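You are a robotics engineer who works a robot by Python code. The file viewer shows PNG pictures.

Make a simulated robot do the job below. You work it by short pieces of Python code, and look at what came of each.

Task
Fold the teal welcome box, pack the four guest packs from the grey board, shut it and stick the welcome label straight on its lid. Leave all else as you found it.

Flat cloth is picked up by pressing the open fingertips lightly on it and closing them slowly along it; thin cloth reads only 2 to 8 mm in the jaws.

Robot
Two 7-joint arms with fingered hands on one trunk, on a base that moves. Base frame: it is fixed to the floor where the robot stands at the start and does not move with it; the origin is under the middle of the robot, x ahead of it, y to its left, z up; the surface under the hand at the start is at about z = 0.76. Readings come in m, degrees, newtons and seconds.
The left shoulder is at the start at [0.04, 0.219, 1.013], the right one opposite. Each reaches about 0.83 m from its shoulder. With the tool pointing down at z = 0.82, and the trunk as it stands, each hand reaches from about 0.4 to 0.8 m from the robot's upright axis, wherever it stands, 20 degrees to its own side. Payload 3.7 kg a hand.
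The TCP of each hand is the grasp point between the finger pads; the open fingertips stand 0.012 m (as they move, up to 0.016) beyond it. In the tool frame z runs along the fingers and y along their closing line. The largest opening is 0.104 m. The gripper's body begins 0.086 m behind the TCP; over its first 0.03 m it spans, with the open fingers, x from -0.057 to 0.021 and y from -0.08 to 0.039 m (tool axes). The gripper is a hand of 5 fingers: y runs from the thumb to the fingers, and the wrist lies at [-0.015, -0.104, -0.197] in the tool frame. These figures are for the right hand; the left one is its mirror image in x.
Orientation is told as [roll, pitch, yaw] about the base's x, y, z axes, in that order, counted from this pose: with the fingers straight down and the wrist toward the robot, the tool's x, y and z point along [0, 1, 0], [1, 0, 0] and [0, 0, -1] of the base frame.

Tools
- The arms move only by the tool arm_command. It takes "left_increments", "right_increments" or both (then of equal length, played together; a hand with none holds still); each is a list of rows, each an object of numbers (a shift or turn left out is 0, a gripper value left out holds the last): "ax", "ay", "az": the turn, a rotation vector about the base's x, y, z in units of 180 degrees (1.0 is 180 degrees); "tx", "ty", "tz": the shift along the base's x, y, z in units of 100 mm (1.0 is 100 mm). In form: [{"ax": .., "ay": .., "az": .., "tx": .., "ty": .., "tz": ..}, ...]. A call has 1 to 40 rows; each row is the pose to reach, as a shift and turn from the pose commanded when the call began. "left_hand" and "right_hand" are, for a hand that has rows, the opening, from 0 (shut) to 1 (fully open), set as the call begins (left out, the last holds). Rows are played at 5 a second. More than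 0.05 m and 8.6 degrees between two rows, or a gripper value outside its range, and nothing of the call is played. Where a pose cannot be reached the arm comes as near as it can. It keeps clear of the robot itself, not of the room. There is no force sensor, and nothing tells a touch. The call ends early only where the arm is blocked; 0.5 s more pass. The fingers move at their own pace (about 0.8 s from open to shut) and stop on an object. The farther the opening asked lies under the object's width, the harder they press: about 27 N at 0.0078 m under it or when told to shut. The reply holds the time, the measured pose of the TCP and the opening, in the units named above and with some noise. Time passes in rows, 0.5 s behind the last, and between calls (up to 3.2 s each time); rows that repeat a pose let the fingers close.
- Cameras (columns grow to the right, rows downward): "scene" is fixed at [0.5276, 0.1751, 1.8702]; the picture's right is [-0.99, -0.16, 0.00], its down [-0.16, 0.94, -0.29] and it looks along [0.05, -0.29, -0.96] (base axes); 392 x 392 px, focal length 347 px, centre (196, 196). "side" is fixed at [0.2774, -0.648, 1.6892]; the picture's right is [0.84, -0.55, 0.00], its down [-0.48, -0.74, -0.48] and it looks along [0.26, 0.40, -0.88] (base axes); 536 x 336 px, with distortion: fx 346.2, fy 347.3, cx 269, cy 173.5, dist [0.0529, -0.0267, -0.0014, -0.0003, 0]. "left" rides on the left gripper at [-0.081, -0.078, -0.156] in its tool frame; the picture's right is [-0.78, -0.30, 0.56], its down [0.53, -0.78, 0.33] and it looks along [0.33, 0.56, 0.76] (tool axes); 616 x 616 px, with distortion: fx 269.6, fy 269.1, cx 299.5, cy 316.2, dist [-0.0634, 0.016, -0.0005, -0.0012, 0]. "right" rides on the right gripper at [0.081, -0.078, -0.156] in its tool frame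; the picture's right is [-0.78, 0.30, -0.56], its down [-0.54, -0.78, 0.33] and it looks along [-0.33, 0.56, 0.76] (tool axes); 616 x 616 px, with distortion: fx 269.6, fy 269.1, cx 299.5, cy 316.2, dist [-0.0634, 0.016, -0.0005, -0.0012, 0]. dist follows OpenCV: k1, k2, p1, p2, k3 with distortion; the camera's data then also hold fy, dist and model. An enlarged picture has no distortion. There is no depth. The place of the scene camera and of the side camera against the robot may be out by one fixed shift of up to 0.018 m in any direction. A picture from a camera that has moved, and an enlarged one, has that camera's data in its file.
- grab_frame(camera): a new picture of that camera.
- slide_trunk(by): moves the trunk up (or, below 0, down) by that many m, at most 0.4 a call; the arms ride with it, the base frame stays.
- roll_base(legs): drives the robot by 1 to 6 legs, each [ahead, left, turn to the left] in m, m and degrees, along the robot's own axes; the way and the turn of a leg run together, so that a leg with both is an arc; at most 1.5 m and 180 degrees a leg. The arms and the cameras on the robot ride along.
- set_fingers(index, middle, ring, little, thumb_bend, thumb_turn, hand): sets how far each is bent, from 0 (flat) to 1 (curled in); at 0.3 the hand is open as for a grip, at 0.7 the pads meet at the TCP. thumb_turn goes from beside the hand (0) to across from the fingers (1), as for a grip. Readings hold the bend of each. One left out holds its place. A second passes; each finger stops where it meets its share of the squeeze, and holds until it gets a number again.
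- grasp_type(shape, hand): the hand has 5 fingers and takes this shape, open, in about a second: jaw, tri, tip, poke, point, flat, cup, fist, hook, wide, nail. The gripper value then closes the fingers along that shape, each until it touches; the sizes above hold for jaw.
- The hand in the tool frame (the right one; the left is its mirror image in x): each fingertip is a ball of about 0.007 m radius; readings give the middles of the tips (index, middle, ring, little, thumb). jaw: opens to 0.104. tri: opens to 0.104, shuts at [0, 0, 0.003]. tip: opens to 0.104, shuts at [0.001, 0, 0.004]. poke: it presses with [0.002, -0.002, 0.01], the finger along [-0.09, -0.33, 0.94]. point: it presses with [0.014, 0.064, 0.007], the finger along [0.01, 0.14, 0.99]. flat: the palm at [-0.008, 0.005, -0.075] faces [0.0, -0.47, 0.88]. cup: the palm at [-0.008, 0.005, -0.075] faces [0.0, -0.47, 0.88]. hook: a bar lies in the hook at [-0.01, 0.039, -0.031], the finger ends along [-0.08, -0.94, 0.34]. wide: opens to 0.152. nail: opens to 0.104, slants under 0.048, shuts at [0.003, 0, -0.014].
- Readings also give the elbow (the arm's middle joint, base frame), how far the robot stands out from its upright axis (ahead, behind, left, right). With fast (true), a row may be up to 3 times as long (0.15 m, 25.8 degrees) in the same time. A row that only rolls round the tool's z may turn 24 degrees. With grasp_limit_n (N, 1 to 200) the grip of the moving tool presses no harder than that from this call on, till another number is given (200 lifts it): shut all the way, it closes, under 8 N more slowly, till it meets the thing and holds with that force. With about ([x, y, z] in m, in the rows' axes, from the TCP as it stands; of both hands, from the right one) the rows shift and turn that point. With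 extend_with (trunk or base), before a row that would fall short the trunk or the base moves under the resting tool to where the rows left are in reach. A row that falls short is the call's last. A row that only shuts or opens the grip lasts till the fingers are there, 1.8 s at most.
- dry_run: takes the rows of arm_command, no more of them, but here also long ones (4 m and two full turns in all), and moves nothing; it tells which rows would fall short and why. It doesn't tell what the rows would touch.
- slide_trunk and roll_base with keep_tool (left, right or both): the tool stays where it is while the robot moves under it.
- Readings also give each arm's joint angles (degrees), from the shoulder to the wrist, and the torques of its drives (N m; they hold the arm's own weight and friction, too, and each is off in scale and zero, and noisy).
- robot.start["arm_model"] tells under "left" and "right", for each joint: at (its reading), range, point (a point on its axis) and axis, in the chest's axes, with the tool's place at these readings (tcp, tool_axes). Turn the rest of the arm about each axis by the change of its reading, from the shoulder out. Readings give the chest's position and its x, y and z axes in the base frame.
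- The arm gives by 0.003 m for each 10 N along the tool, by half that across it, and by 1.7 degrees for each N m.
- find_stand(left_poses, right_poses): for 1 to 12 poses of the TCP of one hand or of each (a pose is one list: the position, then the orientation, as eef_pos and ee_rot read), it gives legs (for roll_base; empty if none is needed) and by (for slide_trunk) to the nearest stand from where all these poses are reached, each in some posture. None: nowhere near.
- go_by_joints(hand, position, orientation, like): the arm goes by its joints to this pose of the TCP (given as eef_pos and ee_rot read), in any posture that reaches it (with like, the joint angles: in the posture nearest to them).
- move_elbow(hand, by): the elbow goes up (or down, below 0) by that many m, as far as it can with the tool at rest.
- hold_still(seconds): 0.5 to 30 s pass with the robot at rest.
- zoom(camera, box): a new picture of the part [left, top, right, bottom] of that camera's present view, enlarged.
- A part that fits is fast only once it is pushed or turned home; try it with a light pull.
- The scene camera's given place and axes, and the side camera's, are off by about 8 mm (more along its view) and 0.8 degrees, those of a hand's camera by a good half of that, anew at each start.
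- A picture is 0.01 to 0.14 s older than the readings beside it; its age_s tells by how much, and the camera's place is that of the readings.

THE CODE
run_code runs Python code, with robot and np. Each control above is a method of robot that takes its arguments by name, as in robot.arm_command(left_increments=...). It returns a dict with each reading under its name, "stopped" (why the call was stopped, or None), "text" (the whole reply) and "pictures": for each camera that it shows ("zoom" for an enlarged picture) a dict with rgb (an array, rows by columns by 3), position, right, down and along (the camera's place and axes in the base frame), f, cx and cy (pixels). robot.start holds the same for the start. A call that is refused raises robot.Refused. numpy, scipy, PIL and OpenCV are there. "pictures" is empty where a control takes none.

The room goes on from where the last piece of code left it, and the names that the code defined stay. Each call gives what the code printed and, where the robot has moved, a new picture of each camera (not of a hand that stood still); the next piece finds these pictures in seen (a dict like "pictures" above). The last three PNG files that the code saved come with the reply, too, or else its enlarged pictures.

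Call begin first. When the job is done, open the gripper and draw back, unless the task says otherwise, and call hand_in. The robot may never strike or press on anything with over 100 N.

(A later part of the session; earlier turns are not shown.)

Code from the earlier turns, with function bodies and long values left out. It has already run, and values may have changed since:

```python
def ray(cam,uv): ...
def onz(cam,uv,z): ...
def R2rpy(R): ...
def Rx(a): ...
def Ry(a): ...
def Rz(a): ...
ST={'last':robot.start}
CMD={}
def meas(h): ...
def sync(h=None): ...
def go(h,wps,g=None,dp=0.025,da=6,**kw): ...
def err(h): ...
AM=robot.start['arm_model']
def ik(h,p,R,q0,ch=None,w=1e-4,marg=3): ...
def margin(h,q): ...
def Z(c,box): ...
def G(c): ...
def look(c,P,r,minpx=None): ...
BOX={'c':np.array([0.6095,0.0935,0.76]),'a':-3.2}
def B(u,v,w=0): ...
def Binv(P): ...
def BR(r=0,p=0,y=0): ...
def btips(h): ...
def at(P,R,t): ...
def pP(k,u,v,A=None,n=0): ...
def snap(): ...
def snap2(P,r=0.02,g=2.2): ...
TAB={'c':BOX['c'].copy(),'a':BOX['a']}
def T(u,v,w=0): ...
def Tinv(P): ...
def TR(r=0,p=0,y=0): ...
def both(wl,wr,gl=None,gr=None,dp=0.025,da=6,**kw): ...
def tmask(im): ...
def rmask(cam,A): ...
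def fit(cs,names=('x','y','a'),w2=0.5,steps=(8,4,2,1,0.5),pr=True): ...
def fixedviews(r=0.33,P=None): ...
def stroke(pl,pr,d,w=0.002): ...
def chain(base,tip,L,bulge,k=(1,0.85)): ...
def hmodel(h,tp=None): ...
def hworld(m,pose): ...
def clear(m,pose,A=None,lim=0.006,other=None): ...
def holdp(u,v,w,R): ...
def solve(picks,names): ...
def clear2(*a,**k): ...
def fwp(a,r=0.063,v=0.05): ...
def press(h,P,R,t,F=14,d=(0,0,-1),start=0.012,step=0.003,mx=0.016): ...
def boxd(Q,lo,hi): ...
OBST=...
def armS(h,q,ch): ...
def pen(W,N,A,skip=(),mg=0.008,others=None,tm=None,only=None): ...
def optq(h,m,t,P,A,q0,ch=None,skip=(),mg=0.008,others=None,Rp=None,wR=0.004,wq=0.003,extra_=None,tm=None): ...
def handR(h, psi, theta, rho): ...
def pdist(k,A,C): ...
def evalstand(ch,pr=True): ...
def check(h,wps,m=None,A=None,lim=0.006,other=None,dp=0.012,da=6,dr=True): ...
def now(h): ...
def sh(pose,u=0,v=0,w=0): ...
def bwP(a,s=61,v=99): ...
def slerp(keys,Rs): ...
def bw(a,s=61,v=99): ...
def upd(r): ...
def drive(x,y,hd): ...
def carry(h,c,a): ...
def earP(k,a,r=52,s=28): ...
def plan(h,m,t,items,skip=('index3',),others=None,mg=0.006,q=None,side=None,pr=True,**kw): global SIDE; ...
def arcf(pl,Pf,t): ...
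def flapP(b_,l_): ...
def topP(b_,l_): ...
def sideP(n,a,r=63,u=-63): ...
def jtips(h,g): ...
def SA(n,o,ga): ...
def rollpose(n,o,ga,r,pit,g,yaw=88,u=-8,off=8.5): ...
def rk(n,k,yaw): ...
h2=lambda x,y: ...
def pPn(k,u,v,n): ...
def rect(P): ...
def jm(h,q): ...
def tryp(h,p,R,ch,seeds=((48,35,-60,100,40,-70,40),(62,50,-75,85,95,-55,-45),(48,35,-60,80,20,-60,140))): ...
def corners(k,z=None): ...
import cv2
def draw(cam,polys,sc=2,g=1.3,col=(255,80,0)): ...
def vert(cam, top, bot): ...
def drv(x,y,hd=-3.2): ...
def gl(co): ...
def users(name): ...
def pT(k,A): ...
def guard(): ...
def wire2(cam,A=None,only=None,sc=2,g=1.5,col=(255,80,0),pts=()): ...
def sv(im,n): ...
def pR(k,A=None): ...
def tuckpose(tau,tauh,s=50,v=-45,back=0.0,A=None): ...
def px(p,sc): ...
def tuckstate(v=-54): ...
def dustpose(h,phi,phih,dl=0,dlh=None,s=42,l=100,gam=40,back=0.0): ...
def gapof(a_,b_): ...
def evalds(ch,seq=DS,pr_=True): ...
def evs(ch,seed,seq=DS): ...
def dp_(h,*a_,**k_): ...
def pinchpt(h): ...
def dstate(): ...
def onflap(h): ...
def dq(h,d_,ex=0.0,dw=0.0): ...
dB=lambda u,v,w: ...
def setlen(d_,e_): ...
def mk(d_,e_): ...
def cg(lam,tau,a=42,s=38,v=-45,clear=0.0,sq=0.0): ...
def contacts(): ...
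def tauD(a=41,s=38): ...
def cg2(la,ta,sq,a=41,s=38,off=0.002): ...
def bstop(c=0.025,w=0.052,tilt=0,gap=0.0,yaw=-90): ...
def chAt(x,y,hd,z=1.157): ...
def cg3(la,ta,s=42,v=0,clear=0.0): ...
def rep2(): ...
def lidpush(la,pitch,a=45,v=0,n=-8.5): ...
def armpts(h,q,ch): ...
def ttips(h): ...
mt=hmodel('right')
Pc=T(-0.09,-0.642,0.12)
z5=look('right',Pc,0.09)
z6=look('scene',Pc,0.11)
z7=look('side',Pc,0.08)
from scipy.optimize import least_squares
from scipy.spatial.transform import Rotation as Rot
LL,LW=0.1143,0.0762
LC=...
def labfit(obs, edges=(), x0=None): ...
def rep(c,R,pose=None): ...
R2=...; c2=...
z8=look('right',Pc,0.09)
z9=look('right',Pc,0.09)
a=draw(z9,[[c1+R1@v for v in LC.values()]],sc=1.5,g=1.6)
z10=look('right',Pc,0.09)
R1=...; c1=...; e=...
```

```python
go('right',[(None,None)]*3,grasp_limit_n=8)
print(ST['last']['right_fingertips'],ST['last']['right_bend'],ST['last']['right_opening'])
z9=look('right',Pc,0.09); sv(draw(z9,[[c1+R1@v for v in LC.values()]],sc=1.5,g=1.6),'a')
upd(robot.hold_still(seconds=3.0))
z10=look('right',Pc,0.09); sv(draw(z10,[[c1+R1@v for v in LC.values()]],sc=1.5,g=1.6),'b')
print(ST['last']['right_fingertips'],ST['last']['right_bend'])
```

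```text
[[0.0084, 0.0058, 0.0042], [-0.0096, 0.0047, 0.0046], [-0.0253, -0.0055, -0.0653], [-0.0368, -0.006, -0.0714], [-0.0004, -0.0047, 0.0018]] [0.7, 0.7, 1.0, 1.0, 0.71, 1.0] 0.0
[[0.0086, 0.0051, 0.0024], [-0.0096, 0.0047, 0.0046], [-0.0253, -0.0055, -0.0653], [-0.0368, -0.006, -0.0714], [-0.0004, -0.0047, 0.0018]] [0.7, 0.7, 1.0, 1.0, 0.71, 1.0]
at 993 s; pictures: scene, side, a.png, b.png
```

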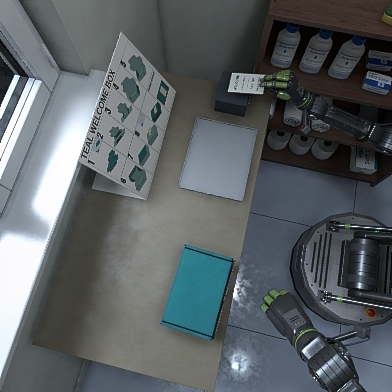

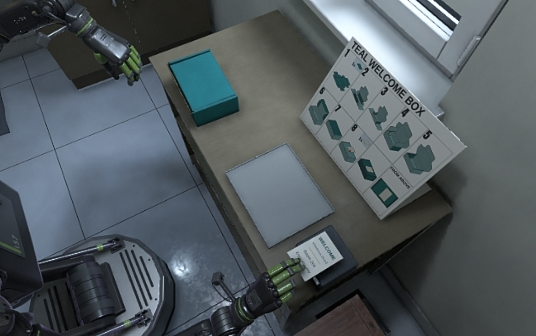

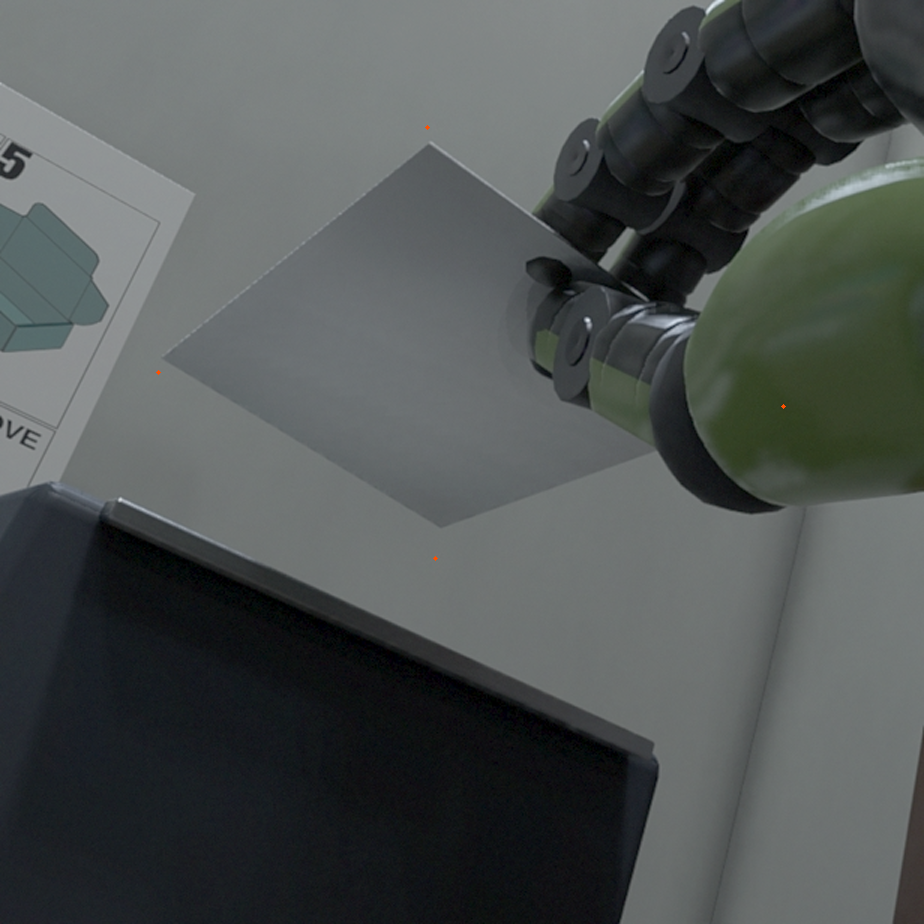

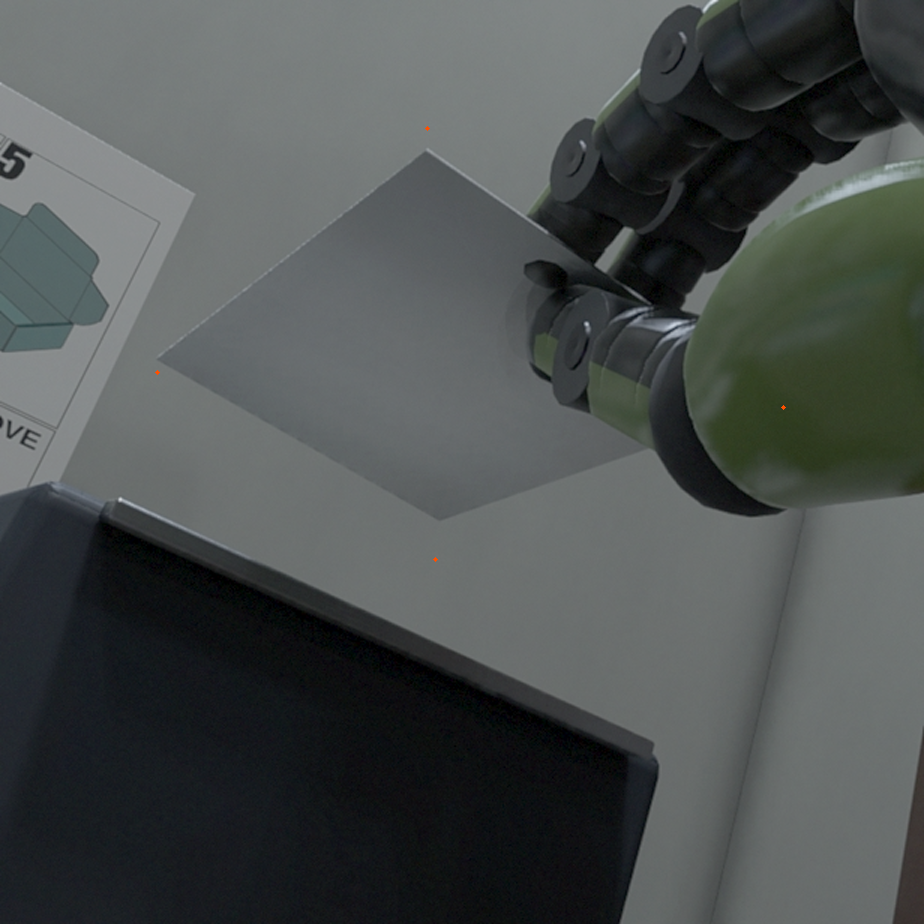

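```python
c1,R1,e=labfit([(z9,'NL',px((429,141),1.5)),(z9,'FL',px((162,357),1.5)),(z9,'FR',px((442,527),1.5))],[(z9,'FR','NR',px((653,452),1.5))]); print(e); LH_=rep(c1,R1)
c1,R1,e=labfit([(z10,'NL',px((426,149),1.5)),(z10,'FL',px((157,358),1.5)),(z10,'FR',px((440,520),1.5))],[(z10,'FR','NR',px((647,449),1.5))]); print(e); LH_=rep(c1,R1)
WL=0.0745
def labpose(tilt,h=0.0,du=0,dv=0,yaw=0,roll=0):
    # label with far edge at box u=+LL/2, height h over lid, tilted (near end up)
    R=Rz(BOX['a']+yaw)@Ry(tilt)@Rx(roll); far=B(LL/2+du,-0.019+dv,WL+h); return far-R@np.array([LL/2,0,0]),R
def hand4(lp,LH=None):
    ch_,Rl=LH or LH_; c,R=lp; Rh=R@Rl.T; return c-Rh@ch_,Rh
for tilt in (12,15,18,22):
    hp=hand4(labpose(tilt)); W,N=hworld(mt,hp); Q=np.array([Binv(w[:3]) for w in W]); 
    over=(Q[:,0]>-0.085-W[:,3])
    j=np.argmin(np.where(over,Q[:,2]-W[:,3],9)); print(tilt,Binv(hp[0]).round(4),R2rpy(hp[1]),N[j],(Q[j,2]-W[j,3]-WL).round(4),Q[j].round(3))
hp=hand4(labpose(18))
q0=ST['last']['right_joint angles']
for x in (-0.16,-0.12):
  for y in (0.30,0.36,0.42,0.48):
    for z in (1.012,1.08):
        ch=chAt(x,y,-3.2,z); q,e=ik('right',hp[0],hp[1],q0,ch,w=1e-3); print(x,y,z,q.round(0),round(e,4),round(margin('right',q)))
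```

```text
0.08
world T [-0.09   -0.6404  0.1174] rpy(T) [ 4.1 10.2  0.9]
 in tool c [-0.0019 -0.0076  0.0495] rpy [3.8 8.3 1. ] TCP in label [-0.0501  0.0028  0.0002]
0.06
world T [-0.0894 -0.6401  0.1175] rpy(T) [2.5 9.9 1.4]
 in tool c [-0.0016 -0.0075  0.0501] rpy [2.2 7.9 1.4] TCP in label [-0.0506  0.0029  0.0004]
12 [-0.0481 -0.0161  0.0973] [-28.7215 -85.3686  21.8744] thumb2 -0.0237 [-0.093 -0.013  0.061]
15 [-0.0468 -0.0161  0.1028] [-17.8709 -82.5802  11.0803] thumb2 -0.0164 [-0.066 -0.015  0.068]
18 [-0.0452 -0.0161  0.1082] [-13.0071 -79.6729   6.273 ] thumb2 -0.01 [-0.066 -0.015  0.074]
22 [-0.0426 -0.0161  0.1152] [ -9.6111 -75.7371   2.9529] thumb2 -0.0014 [-0.066 -0.015  0.083]
-0.16 0.3 1.012 [ 18. -13.   1.  90.  -5.   9. -11.] 0.0 10
-0.16 0.3 1.08 [ 16. -11.   0.  80.  -0.  21. -14.] 0.0 12
-0.16 0.36 1.012 [19. -4.  2. 91. -2.  7. -5.] 0.0 19
-0.16 0.36 1.08 [17. -3.  1. 80.  2. 20. -8.] 0.0 20
-0.16 0.42 1.012 [20.  6.  2. 89.  2.  8.  0.] 0.0 29
-0.16 0.42 1.08 [18.  6.  1. 79.  5. 20. -2.] 0.0 29
-0.16 0.48 1.012 [20. 15.  2. 86.  7. 10.  5.] 0.0 38
-0.16 0.48 1.08 [19. 14.  1. 75.  8. 23.  4.] 0.0 37
-0.12 0.3 1.012 [ 11. -13.  -1. 100.  -7.   6. -10.] 0.0 10
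-0.12 0.3 1.08 [  9. -11.  -1.  89.  -1.  19. -13.] 0.0 12
-0.12 0.36 1.012 [ 12.  -4.   1. 100.  -3.   5.  -4.] 0.0 19
-0.12 0.36 1.08 [ 9. -3.  1. 90.  1. 17. -7.] 0.0 20
-0.12 0.42 1.012 [13.  6.  3. 99.  2.  5.  1.] 0.0 29
-0.12 0.42 1.08 [10.  6.  2. 89.  5. 18. -1.] 0.0 29
-0.12 0.48 1.012 [13. 16.  5. 95.  7.  8.  6.] 0.0 39
-0.12 0.48 1.08 [11. 15.  3. 85.  8. 20.  4.] 0.0 38
at 993 s; pictures: none, as the robot has not moved
```

```python
print(AM['right']['lo'],AM['right']['hi']); print(AM['left']['lo'],AM['left']['hi'])
hp=hand4(labpose(24))
tpk=np.array([-0.002,-0.002,0.010])
Ppin=B(0.048,-0.019,0.079)
qr0=np.array([10,20,-15,95,0,20,0.]); ql_now=np.array(ST['last']['left_joint angles'],float)
import itertools
res=[]
for x,y,hd in itertools.product((-0.10,-0.04),(0.20,0.27,0.34),(-3.2,-18)):
    ch=chAt(x,y,hd,1.06)
    q,e=ik('right',hp[0],hp[1],qr0,ch,w=1e-3)
    out=[]
    for pit,yaw in ((-10,-70),(-25,-50),(-25,-70)):
        lp=at(Ppin,BR(0,pit,yaw),tpk); ql,el=ik('left',lp[0],lp[1],ql_now,ch,w=1e-3); out.append((pit,yaw,round(el,3),round(margin('left',ql)),ql.round(0).astype(int).tolist()))
    print(x,y,hd,'R',q.round(0),round(e,4),round(margin('right',q)))
    for o in out: print('      ',o)
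```

```text
[ -66.  -23. -147.    2. -164. -115. -172.] [170. 147. 147. 144. 164. 115. 172.]
[ -66.  -23. -147.    2. -164. -115. -172.] [170. 147. 147. 144. 164. 115. 172.]
-0.1 0.2 -3.2 R [  6. -20. -13.  96.  49.  12. -74.] 0.0001 3
       (-10, -70, np.float64(0.014), 6, [85, -9, -67, 8, -72, 62, 113])
       (-25, -50, np.float64(0.0), 19, [75, 13, -73, 54, -87, 33, 153])
       (-25, -70, np.float64(0.003), 6, [81, -6, -57, 8, -64, 61, 100])
-0.1 0.2 -18 R [ 14. -20. -29.  83.  57.  18. -75.] 0.0001 3
       (-10, -70, np.float64(0.0), 37, [79, 25, -70, 48, -76, 58, 135])
       (-25, -50, np.float64(0.0), 3, [59, 33, -50, 76, -111, 41, 169])
       (-25, -70, np.float64(0.0), 47, [69, 31, -61, 56, -69, 49, 125])
-0.1 0.27 -3.2 R [  6. -18.  -2. 101.  -9.   4. -12.] 0.0 5
       (-10, -70, np.float64(0.03), 6, [85, -15, -69, 8, -73, 54, 117])
       (-25, -50, np.float64(0.0), 19, [76, 0, -75, 41, -87, 31, 153])
       (-25, -70, np.float64(0.016), 6, [80, -12, -59, 8, -65, 53, 103])
-0.1 0.27 -18 R [ 12. -20. -16.  88.  16.   7. -35.] 0.0001 3
       (-10, -70, np.float64(0.0), 31, [81, 11, -71, 33, -77, 57, 133])
       (-25, -50, np.float64(0.0), 3, [58, 19, -43, 68, -123, 46, 169])
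       (-25, -70, np.float64(0.0), 43, [72, 20, -62, 47, -71, 47, 126])
-0.1 0.34 -3.2 R [  7.  -7.   1. 103.  -5.   1.  -5.] 0.0 16
       (-10, -70, np.float64(0.051), 3, [85, -20, -89, 9, -56, 45, 122])
       (-25, -50, np.float64(0.003), 3, [81, -20, -79, 10, -64, 30, 132])
       (-25, -70, np.float64(0.035), 5, [80, -18, -66, 8, -60, 43, 106])
-0.1 0.34 -18 R [ 15. -11. -13.  90.  -4.   4.  -6.] 0.0 12
       (-10, -70, np.float64(0.01), 6, [85, -6, -68, 8, -76, 55, 123])
       (-25, -50, np.float64(0.0), 3, [62, 8, -43, 56, -128, 43, 169])
       (-25, -70, np.float64(0.0), 26, [76, 6, -62, 28, -70, 46, 121])
-0.04 0.2 -3.2 R [ -5. -20. -17. 108.  48.  11. -75.] 0.0001 3
       (-10, -70, np.float64(0.0), 31, [80, 8, -73, 48, -78, 57, 137])
       (-25, -50, np.float64(0.0), 3, [100, 17, -122, 76, -62, 3, 169])
       (-25, -70, np.float64(0.0), 37, [71, 14, -65, 56, -72, 48, 128])
-0.04 0.2 -18 R [  1. -20. -29.  97.  53.  13. -77.] 0.0001 3
       (-10, -70, np.float64(0.0), 21, [77, 35, -74, 72, -82, 52, 151])
       (-25, -50, np.float64(0.0), 3, [40, 23, -23, 93, -131, 60, 169])
       (-25, -70, np.float64(0.0), 32, [66, 40, -65, 78, -74, 41, 140])
-0.04 0.27 -3.2 R [ -5. -18.  -6. 113. -10.   2. -12.] 0.0 5
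       (-10, -70, np.float64(0.0), 17, [82, -6, -73, 31, -78, 56, 133])
       (-25, -50, np.float64(0.0), 3, [101, 4, -127, 67, -52, 1, 169])
       (-25, -70, np.float64(0.0), 26, [73, 3, -66, 46, -74, 46, 128])
-0.04 0.27 -18 R [  0. -19. -18. 102. -10.   3. -12.] 0.0 4
       (-10, -70, np.float64(0.0), 18, [79, 23, -75, 63, -85, 51, 154])
       (-25, -50, np.float64(0.0), 3, [43, 11, -24, 86, -141, 61, 169])
       (-25, -70, np.float64(0.0), 27, [70, 30, -68, 71, -80, 38, 145])
-0.04 0.34 -3.2 R [ -3.  -6.  -1. 115.  -5.  -1.  -4.] 0.0 17
       (-10, -70, np.float64(0.014), 3, [86, -20, -89, 13, -58, 50, 127])
       (-25, -50, np.float64(0.0), 3, [98, -8, -127, 53, -48, 4, 169])
       (-25, -70, np.float64(0.0), 10, [77, -13, -64, 24, -71, 46, 120])
-0.04 0.34 -18 R [  5.  -8. -14. 104.  -5.   1.  -5.] 0.0 15
       (-10, -70, np.float64(0.0), 20, [81, 10, -76, 48, -85, 50, 152])
       (-25, -50, np.float64(0.0), 3, [110, 7, -144, 76, -24, -11, 158])
       (-25, -70, np.float64(0.0), 26, [72, 18, -70, 60, -82, 37, 146])
at 993 s; pictures: none, as the robot has not moved
```

```python
r=upd(robot.slide_trunk(by=0.11)); sync('left'); sync('right'); print(r['chest position'],Tinv(meas('right')[0]))
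bx,by,bh=ST['last']['robot x, y, heading']; d=Rz(-bh)@np.array([-0.04-bx,0.37-by,0])
r=upd(robot.roll_base(legs=[[0,float(d[1]),0],[float(d[0]),0,0],[0,0,-15.0]])); print(r['stopped'],r['robot x, y, heading'],r['chest position'])
upd(robot.hold_still(seconds=0.6)); sync('left'); sync('right')
print(Tinv(meas('right')[0]),R2rpy(meas('right')[1]),ST['last']['right_fingertips'])
def labw(LH=None,pose=None):
    ch_,Rl=LH or LH_; p,Rh=pose or meas('right'); return p+Rh@ch_,Rh@Rl
def labpts(lp): return [lp[0]+lp[1]@v for v in LC.values()]
z9=look('right',labw()[0],0.085); sv(draw(z9,[labpts(labw())],sc=1.5,g=1.6),'a')
```

```text
[-0.1602, -0.1071, 1.1234] [-0.1379 -0.6401  0.2372]
None [-0.0416, 0.3628, -17.6] [-0.0435, 0.3599, 1.1234]
[-0.1642 -0.306   0.2389] [  7.3 -88.  -25. ] [[0.0086, 0.0051, 0.0024], [-0.0096, 0.0047, 0.0046], [-0.0249, -0.0044, -0.0658], [-0.0368, -0.006, -0.0714], [-0.0004, -0.0047, 0.0018]]
at 1000 s; pictures: scene, right, left, side, a.png
```

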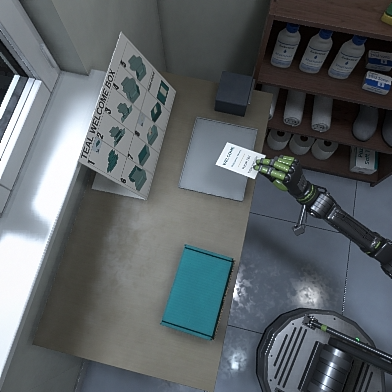

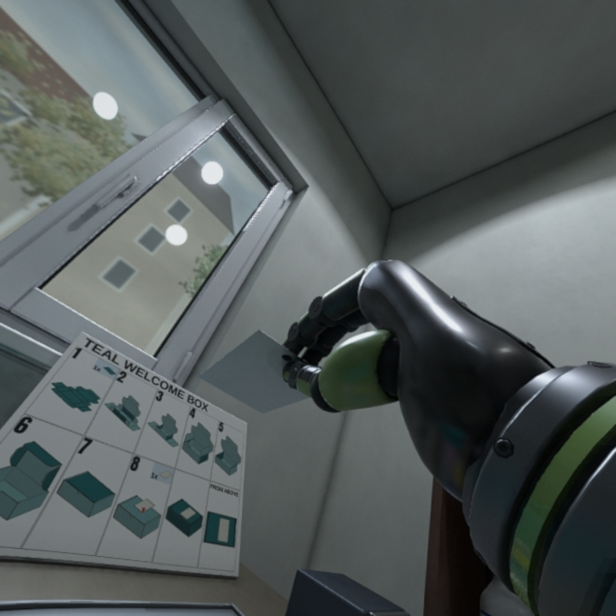

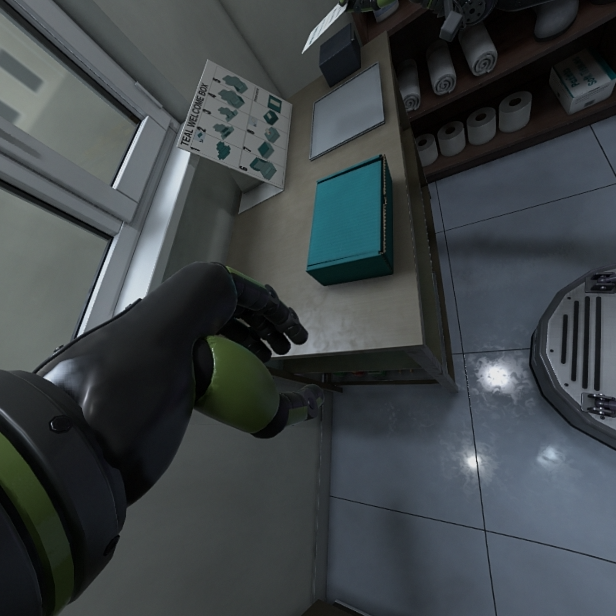

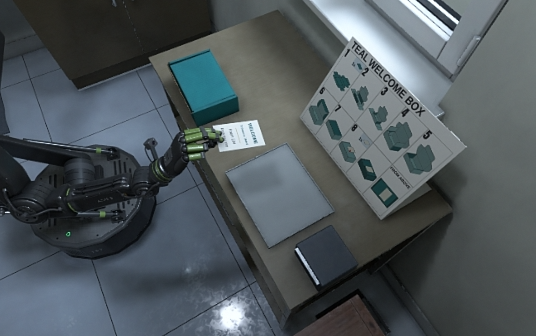

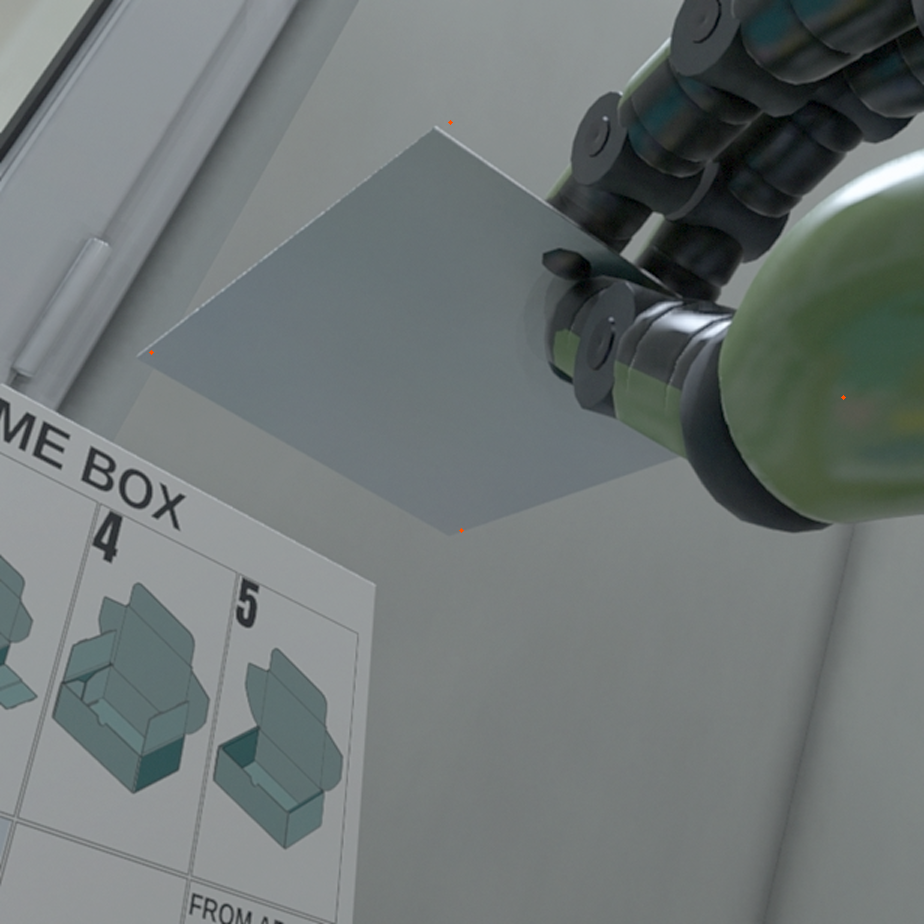

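```python
c1,R1,e=labfit([(z9,'NL',px((435,126),1.5)),(z9,'FL',px((137,357),1.5)),(z9,'FR',px((450,536),1.5))],[(z9,'FR','NR',px((680,457),1.5))],np.r_[labw()[0],Rot.from_matrix(labw()[1]).as_rotvec()]); print(e); LH_=rep(c1,R1)
zc=Z('right',[105,440,255,590]); sv(draw(zc,[],sc=1.5,g=1.5),'a')
sb=look('scene',B(0,0,0.074),0.135); sv(wire2(sb,sc=2.5),'b')
lb=look('left',B(0,0,0.06),0.14); sv(wire2(lb,sc=1.6),'c')
```

```text
0.05
world T [-0.1165 -0.318   0.2276] rpy(T) [  2.5   9.9 -12.9]
 in tool c [ 0.0003 -0.0096  0.0495] rpy [2.2 7.9 1.5] TCP in label [-0.0503  0.0011  0.0027]
at 1000 s; pictures: a.png, b.png, c.png
```

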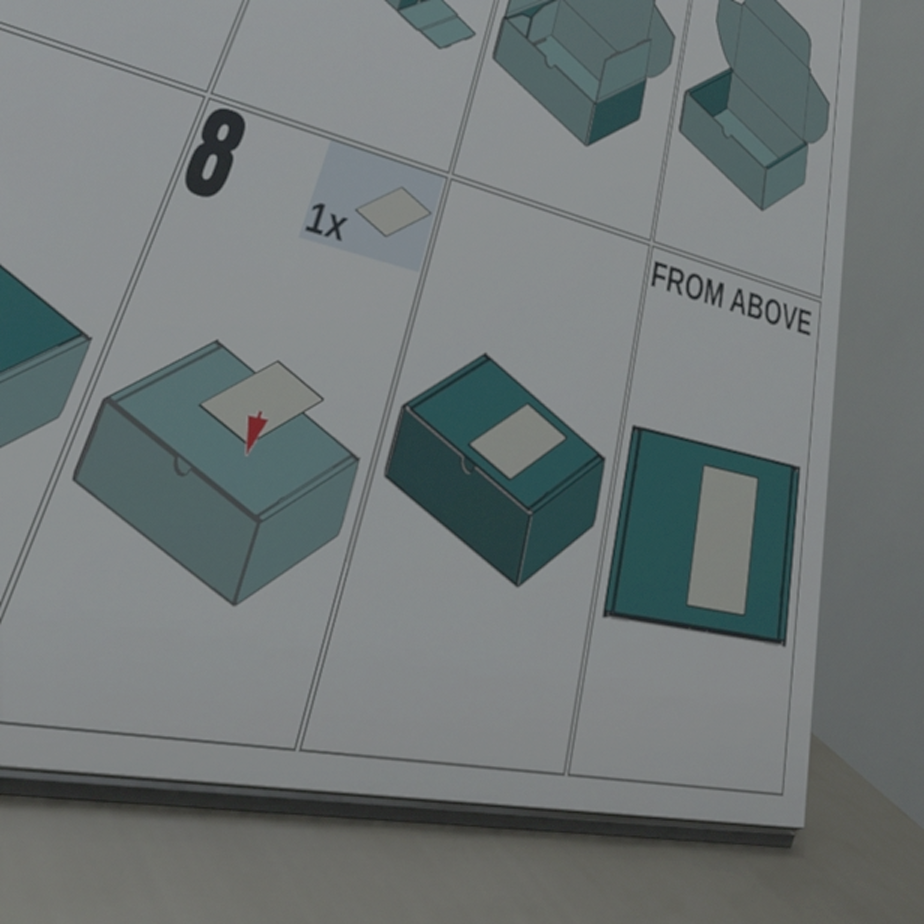

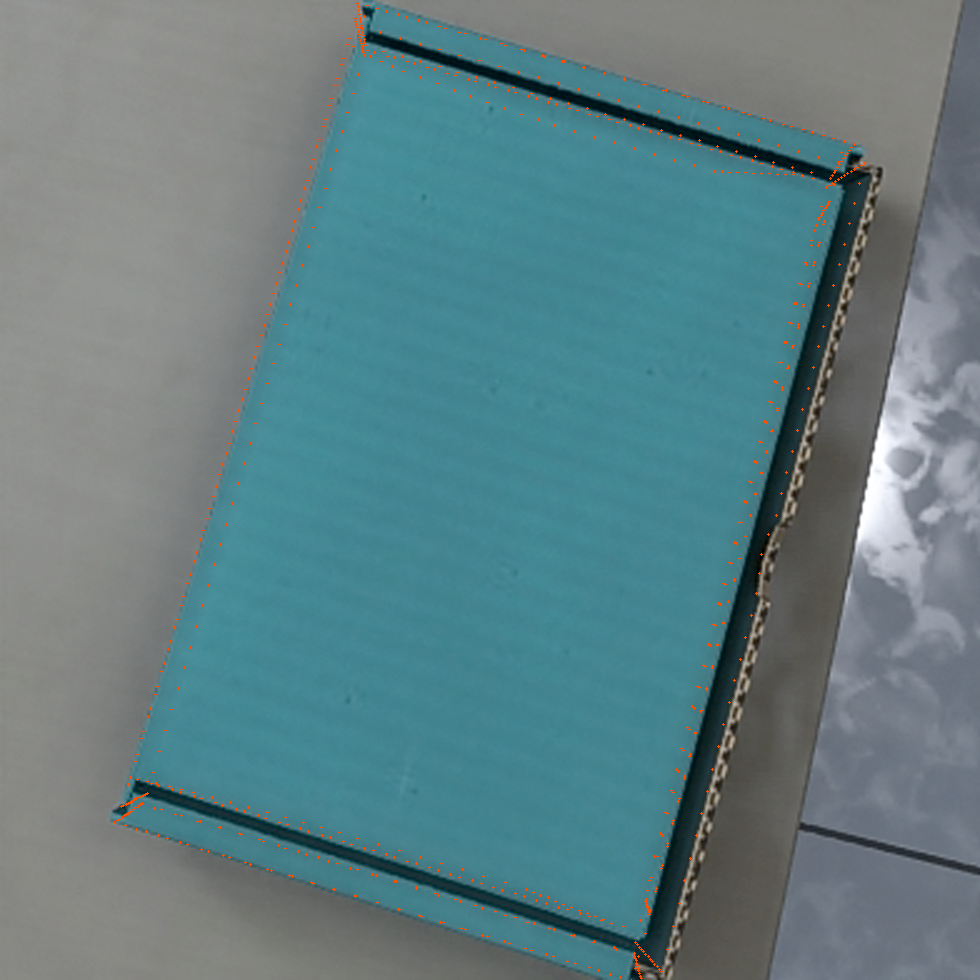

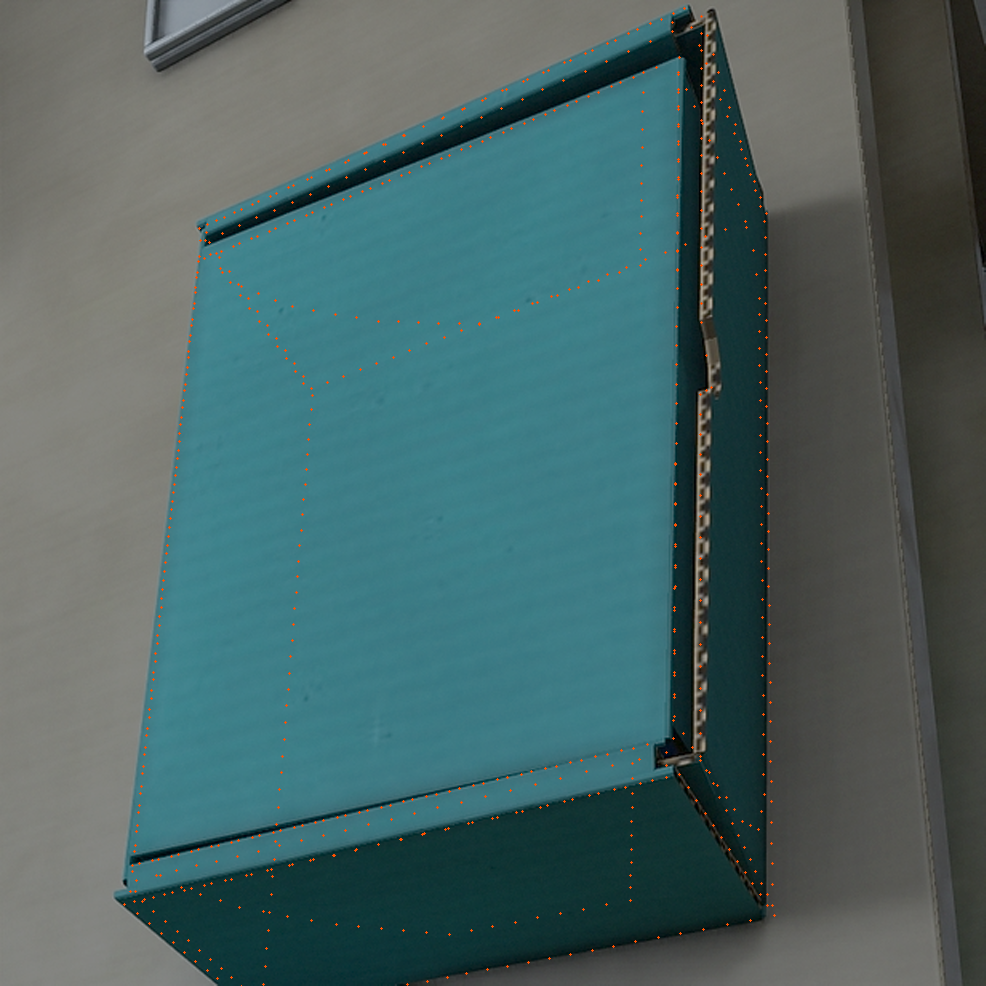

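```python
H=cv2.getPerspectiveTransform(np.float32([(634,427),(799,467),(785,646),(605,614)]),np.float32([(76,116.5),(76,-116.5),(-76,-116.5),(-76,116.5)]))
print(cv2.perspectiveTransform(np.float32([[(704,466),(758,478),(745,615),(688,604)]]),H).round(1))
LID=[onz(sb,px(p,2.5),0.76+WL) for p in [(367,43),(843,187),(644,941),(138,781)]]
for p in LID: print(Binv(p).round(4))
for p in [(365,3),(862,149),(112,820)]: print('wall',Binv(onz(sb,px(p,2.5),0.76+0.077)).round(4))
hov=hand4(labpose(24,0.03))
p,R=CMD['right']
wp=[(hov[0]+np.array([0,0,0.05]),hov[1]),hov,hand4(labpose(24,0.0))]
check('right',wp,mt,other=now('left'))
print(meas('left')[0],R2rpy(meas('left')[1]),ST['last']['left_joint angles'])
```

```text
[[[ 57.   17.3]
  [ 57.6 -58.9]
  [-57.6 -59.2]
  [-57.3  16.4]]]
[ 0.0689 -0.1068  0.0745]
[-0.0751 -0.1045  0.0745]
[-0.0727  0.1068  0.0745]
[0.072  0.1054 0.0745]
wall [ 0.0725 -0.1176  0.077 ]
wall [-0.0776 -0.1162  0.077 ]
wall [0.0756 0.1168 0.077 ]
right clear {'lid': ('thumb2', 5.7, '36/36')} margin 18 ikerr 0.0 q [  5.  -4. -12.  93.  -2.  12.  -4.]
   every row is in reach
[0.4795 0.4877 1.061 ] [  0.2   0.  -67.4] [92.9, 67.8, -67.8, 101.6, -74.6, 78.1, 166.3]
at 1000 s; pictures: scene, side
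```

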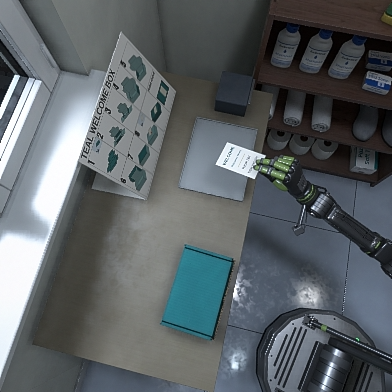

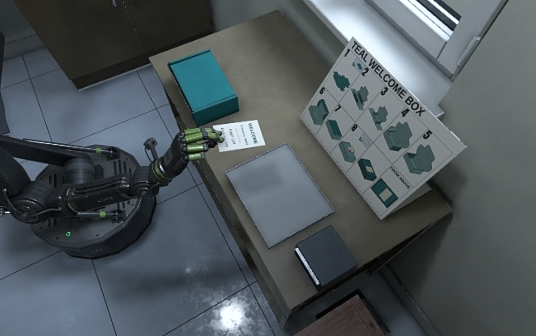

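```python
BOX['c']=B(-0.0012,0.0002,0); BOX['a']=BOX['a']-0.7
for p in LID: print(Binv(p).round(4))
def labpose(tilt,h=0.0,du=0,dv=0,yaw=0,roll=0):
    R=Rz(BOX['a']+yaw)@Ry(tilt)@Rx(roll); far=B(LL/2+du,-0.020+dv,WL+h); return far-R@np.array([LL/2,0,0]),R
LH_=(np.array([-0.0007,-0.0085,0.0498]),LH_[1])
hov=hand4(labpose(24,0.03))
go('right',[(hov[0]+np.array([0,0,0.05]),hov[1]),hov],dp=0.02); upd(robot.hold_still(seconds=0.6))
print(err('right'),ST['last']['right_joint angles'],ST['last']['right_elbow'],ST['last']['chest position'])
lp=labw()
s1=look('scene',B(0,0,0.09),0.135); sv(draw(s1,[labpts(lp),LID],sc=2.5,g=1.2),'a')
s2=look('side',B(0,-0.02,0.10),0.10); sv(draw(s2,[labpts(lp),LID],sc=1.8,g=1.2),'b')
z9=look('right',lp[0],0.085); sv(draw(z9,[labpts(lp),LID],sc=1.5,g=1.6),'c')
```

```text
[ 0.0714 -0.1062  0.0745]
[-0.0726 -0.1056  0.0745]
[-0.0728  0.1057  0.0745]
[0.0719 0.1061 0.0745]
(array([-1.1469, -0.6654, -0.8224]), array([-0.0952, -0.019 ,  0.1345])) [4.8, -5.3, -12.3, 98.5, -2.3, 6.8, -4.6] [-0.0196, 0.1569, 0.8106] [-0.0426, 0.3612, 1.1238]
at 1005 s; pictures: scene, right, side, a.png, b.png, c.png
```

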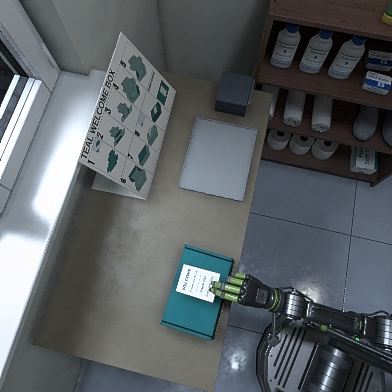

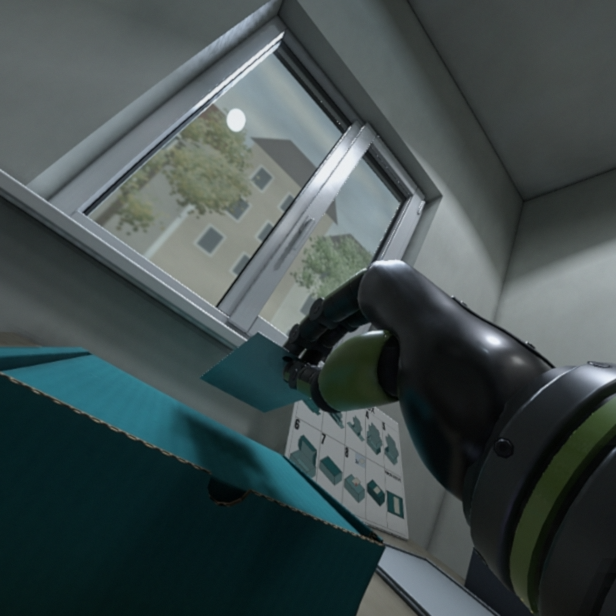

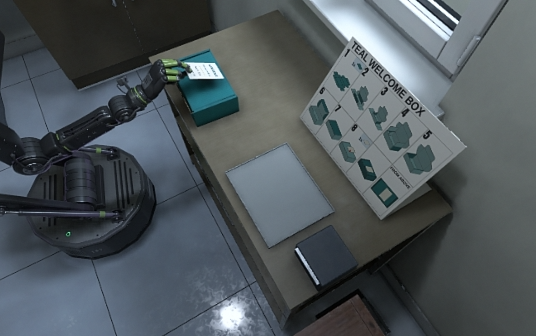

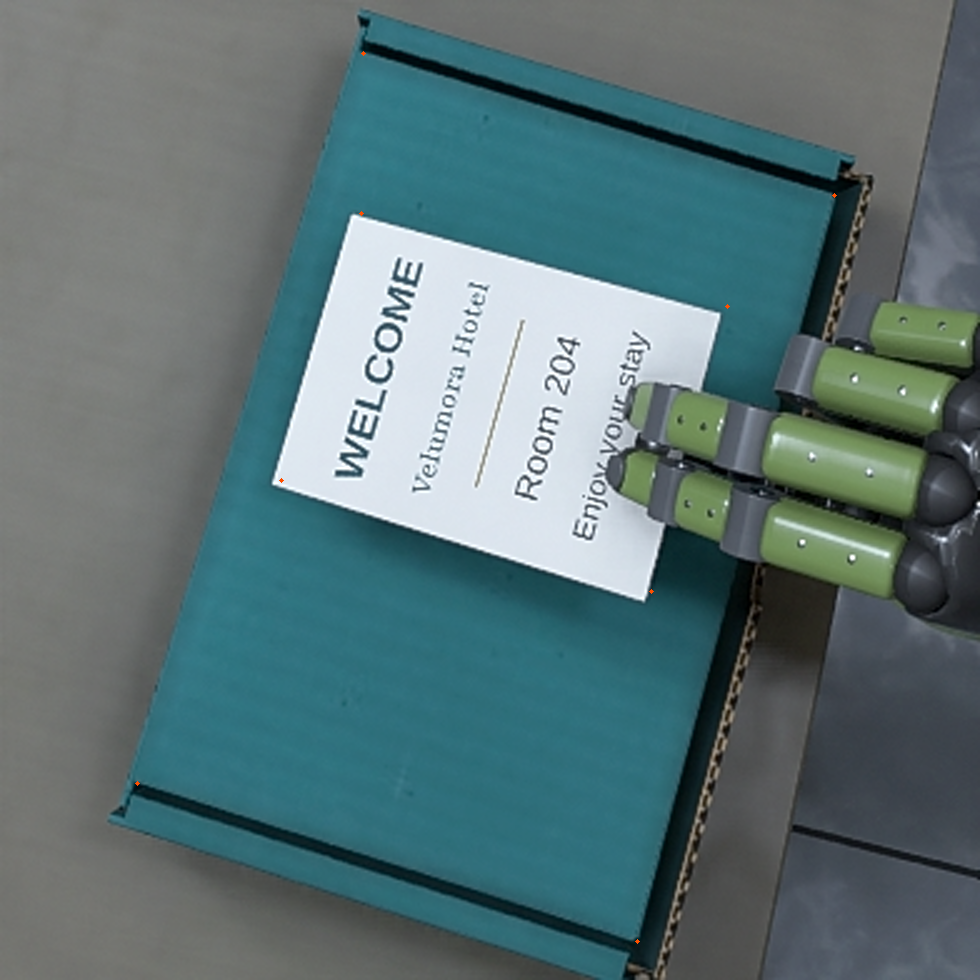

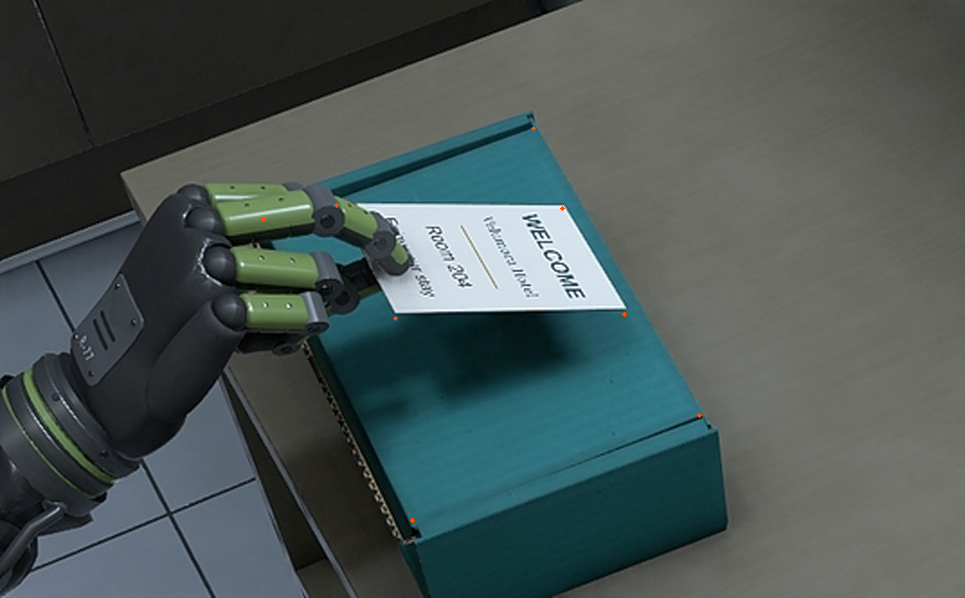

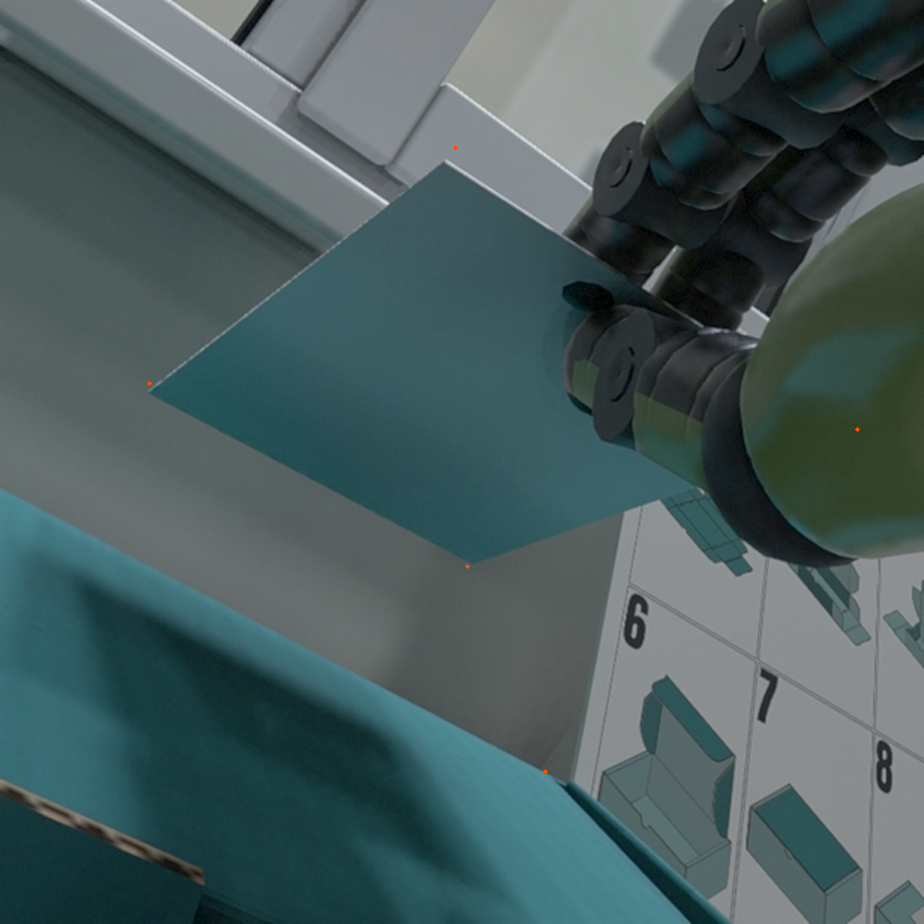

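```python
def repB(c,R,tag=''):
    e=Rot.from_matrix(Rz(BOX['a']).T@R).as_euler('xyz',degrees=True)
    print(tag,'rpy',e.round(1),'FL',(1000*Binv(c+R@LC['FL'])).round(1),'FR',(1000*Binv(c+R@LC['FR'])).round(1),'farmid',(1000*Binv(c+R@np.array([LL/2,0,0]))).round(1))
def x0f(): l=labw(); return np.r_[l[0],Rot.from_matrix(l[1]).as_rotvec()]
c1,R1,e=labfit([(z9,'NL',px((445,159),1.5)),(z9,'FL',px((149,392),1.5)),(z9,'FR',px((472,565),1.5))],[(z9,'FR','NR',px((695,489),1.5))],x0f()); print(e); rep(c1,R1); repB(c1,R1,'hand')
c2,R2,e=labfit([(s1,'FR',px((352,214),2.5)),(s1,'FL',px((273,484),2.5)),(s1,'NL',px((645,601),2.5)),(s1,'NR',px((720,314),2.5)),(s2,'FL',px((565,206),1.8)),(s2,'FR',px((627,310),1.8)),(s2,'NR',px((393,312),1.8))],[],x0f()); print(e); rep(c2,R2); repB(c2,R2,'fixed')
upd(robot.grasp_type(shape='poke',hand='left')); sync('left'); print(ST['last']['left_fingertips'],ST['last']['left_bend'])
mp=hmodel('left')
RP=BR(0,-18,-75); tpk=np.array([-0.002,-0.002,0.010])
wp=[at(B(0.05,0.06,0.20),RP,tpk),at(B(0.05,-0.02,0.15),RP,tpk),at(B(0.05,-0.02,0.079),RP,tpk)]
oth=hworld(mt,hand4(labpose(24,0.0)))[0]
check('left',wp,mp,other=oth,lim=0.02)
```

```text
0.14
world T [-0.0769  0.0165  0.126 ] rpy(T) [-1.7 23.4 -3.9]
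 in tool c [-0.0008 -0.0096  0.0492] rpy [0.8 7.4 0.9] TCP in label [-0.05    0.0016  0.0032]
hand rpy [-1.7 23.4 -0.6] FL [ 55.4  16.7 102.3] FR [ 55.5 -59.5 104.3] farmid [ 55.5 -21.4 103.3]
0.84
world T [-0.0744  0.0185  0.1266] rpy(T) [-2. 23. -4.]
 in tool c [ 0.0014 -0.0084  0.0513] rpy [0.5 7.  0.7] TCP in label [-0.052  -0.0007  0.0021]
fixed rpy [-2.  23.  -0.7] FL [ 57.9  18.7 102.9] FR [ 58.  -57.4 105.5] farmid [ 58.  -19.4 104.2]
[[-0.0014, 0.0053, 0.005], [0.0089, -0.0027, -0.0428], [0.0254, -0.0072, -0.0522], [0.0393, -0.0088, -0.0558], [-0.0098, 0.0003, -0.0388]] [0.67, 0.9, 0.93, 0.92, 1.0, 0.96]
left clear {'lid': ('index3', 3.4, '42/42'), 'back': ('index3', 18.4, '42/42')} margin 5 ikerr 0.0 q [ 72.   1. -67.  30. -75.  47. 122.]
   every row is in reach
at 1007 s; pictures: scene, left, side
```

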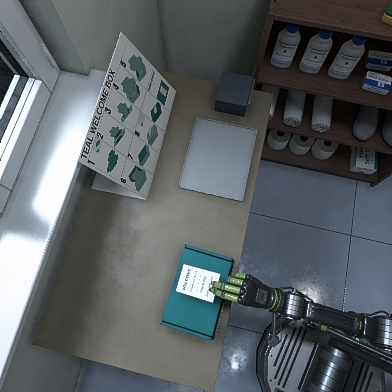

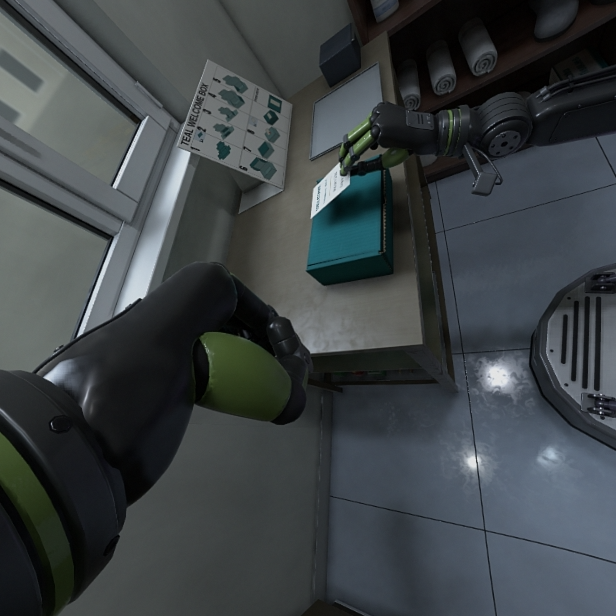

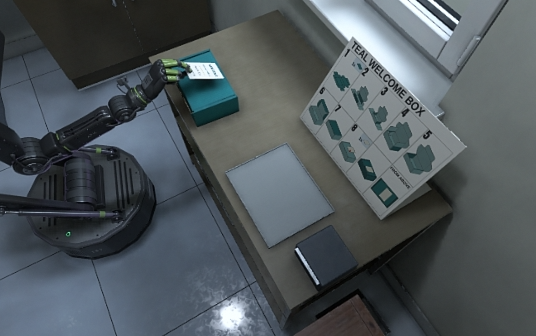

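```python
def LHcmd(c,R):
    p,Rh=CMD['right']; return Rh.T@(c-p),Rh.T@R
Rm=Rot.from_matrix([R1,R2]).mean().as_matrix()
LHc=LHcmd(c2+np.array([0,0,-0.0004]),Rm)
tg=hand4(labpose(24,0.004),LHc)
check('right',[tg],mt,dr=False)
tpk=np.array([-0.0014,0.0053,0.005])
both([at(B(0.045,0.13,0.13),RP,tpk)],[tg],None,None)
upd(robot.hold_still(seconds=0.6)); print(err('right'),err('left'),ST['last']['left_joint angles'])
lp=labpose(24,0.004)
s1=look('scene',B(0,0,0.09),0.135); sv(draw(s1,[labpts(lp),LID],sc=2.5,g=1.2),'a')
s3=look('left',B(0,-0.02,0.09),0.09); sv(draw(s3,[labpts(lp),LID],sc=1.5,g=1.2),'b')
z9=look('right',lp[0],0.085); sv(draw(z9,[labpts(lp),LID],sc=1.5,g=1.6),'c')
s2=look('side',B(0,-0.02,0.10),0.10)
```

```text
right clear {} margin 17 ikerr 0.0 q [  4.  -6. -11.  95.  -2.  10.  -4.]
(array([0.901 , 0.1733, 0.0613]), array([-0.0336,  0.0605,  0.25  ])) (array([-1.615 , -0.7561,  1.7825]), array([ 0.1837,  0.1237, -0.0273])) [71.4, 31.0, -67.4, 62.3, -71.5, 51.7, 130.5]
at 1011 s; pictures: scene, right, left, side, a.png, b.png, c.png
```

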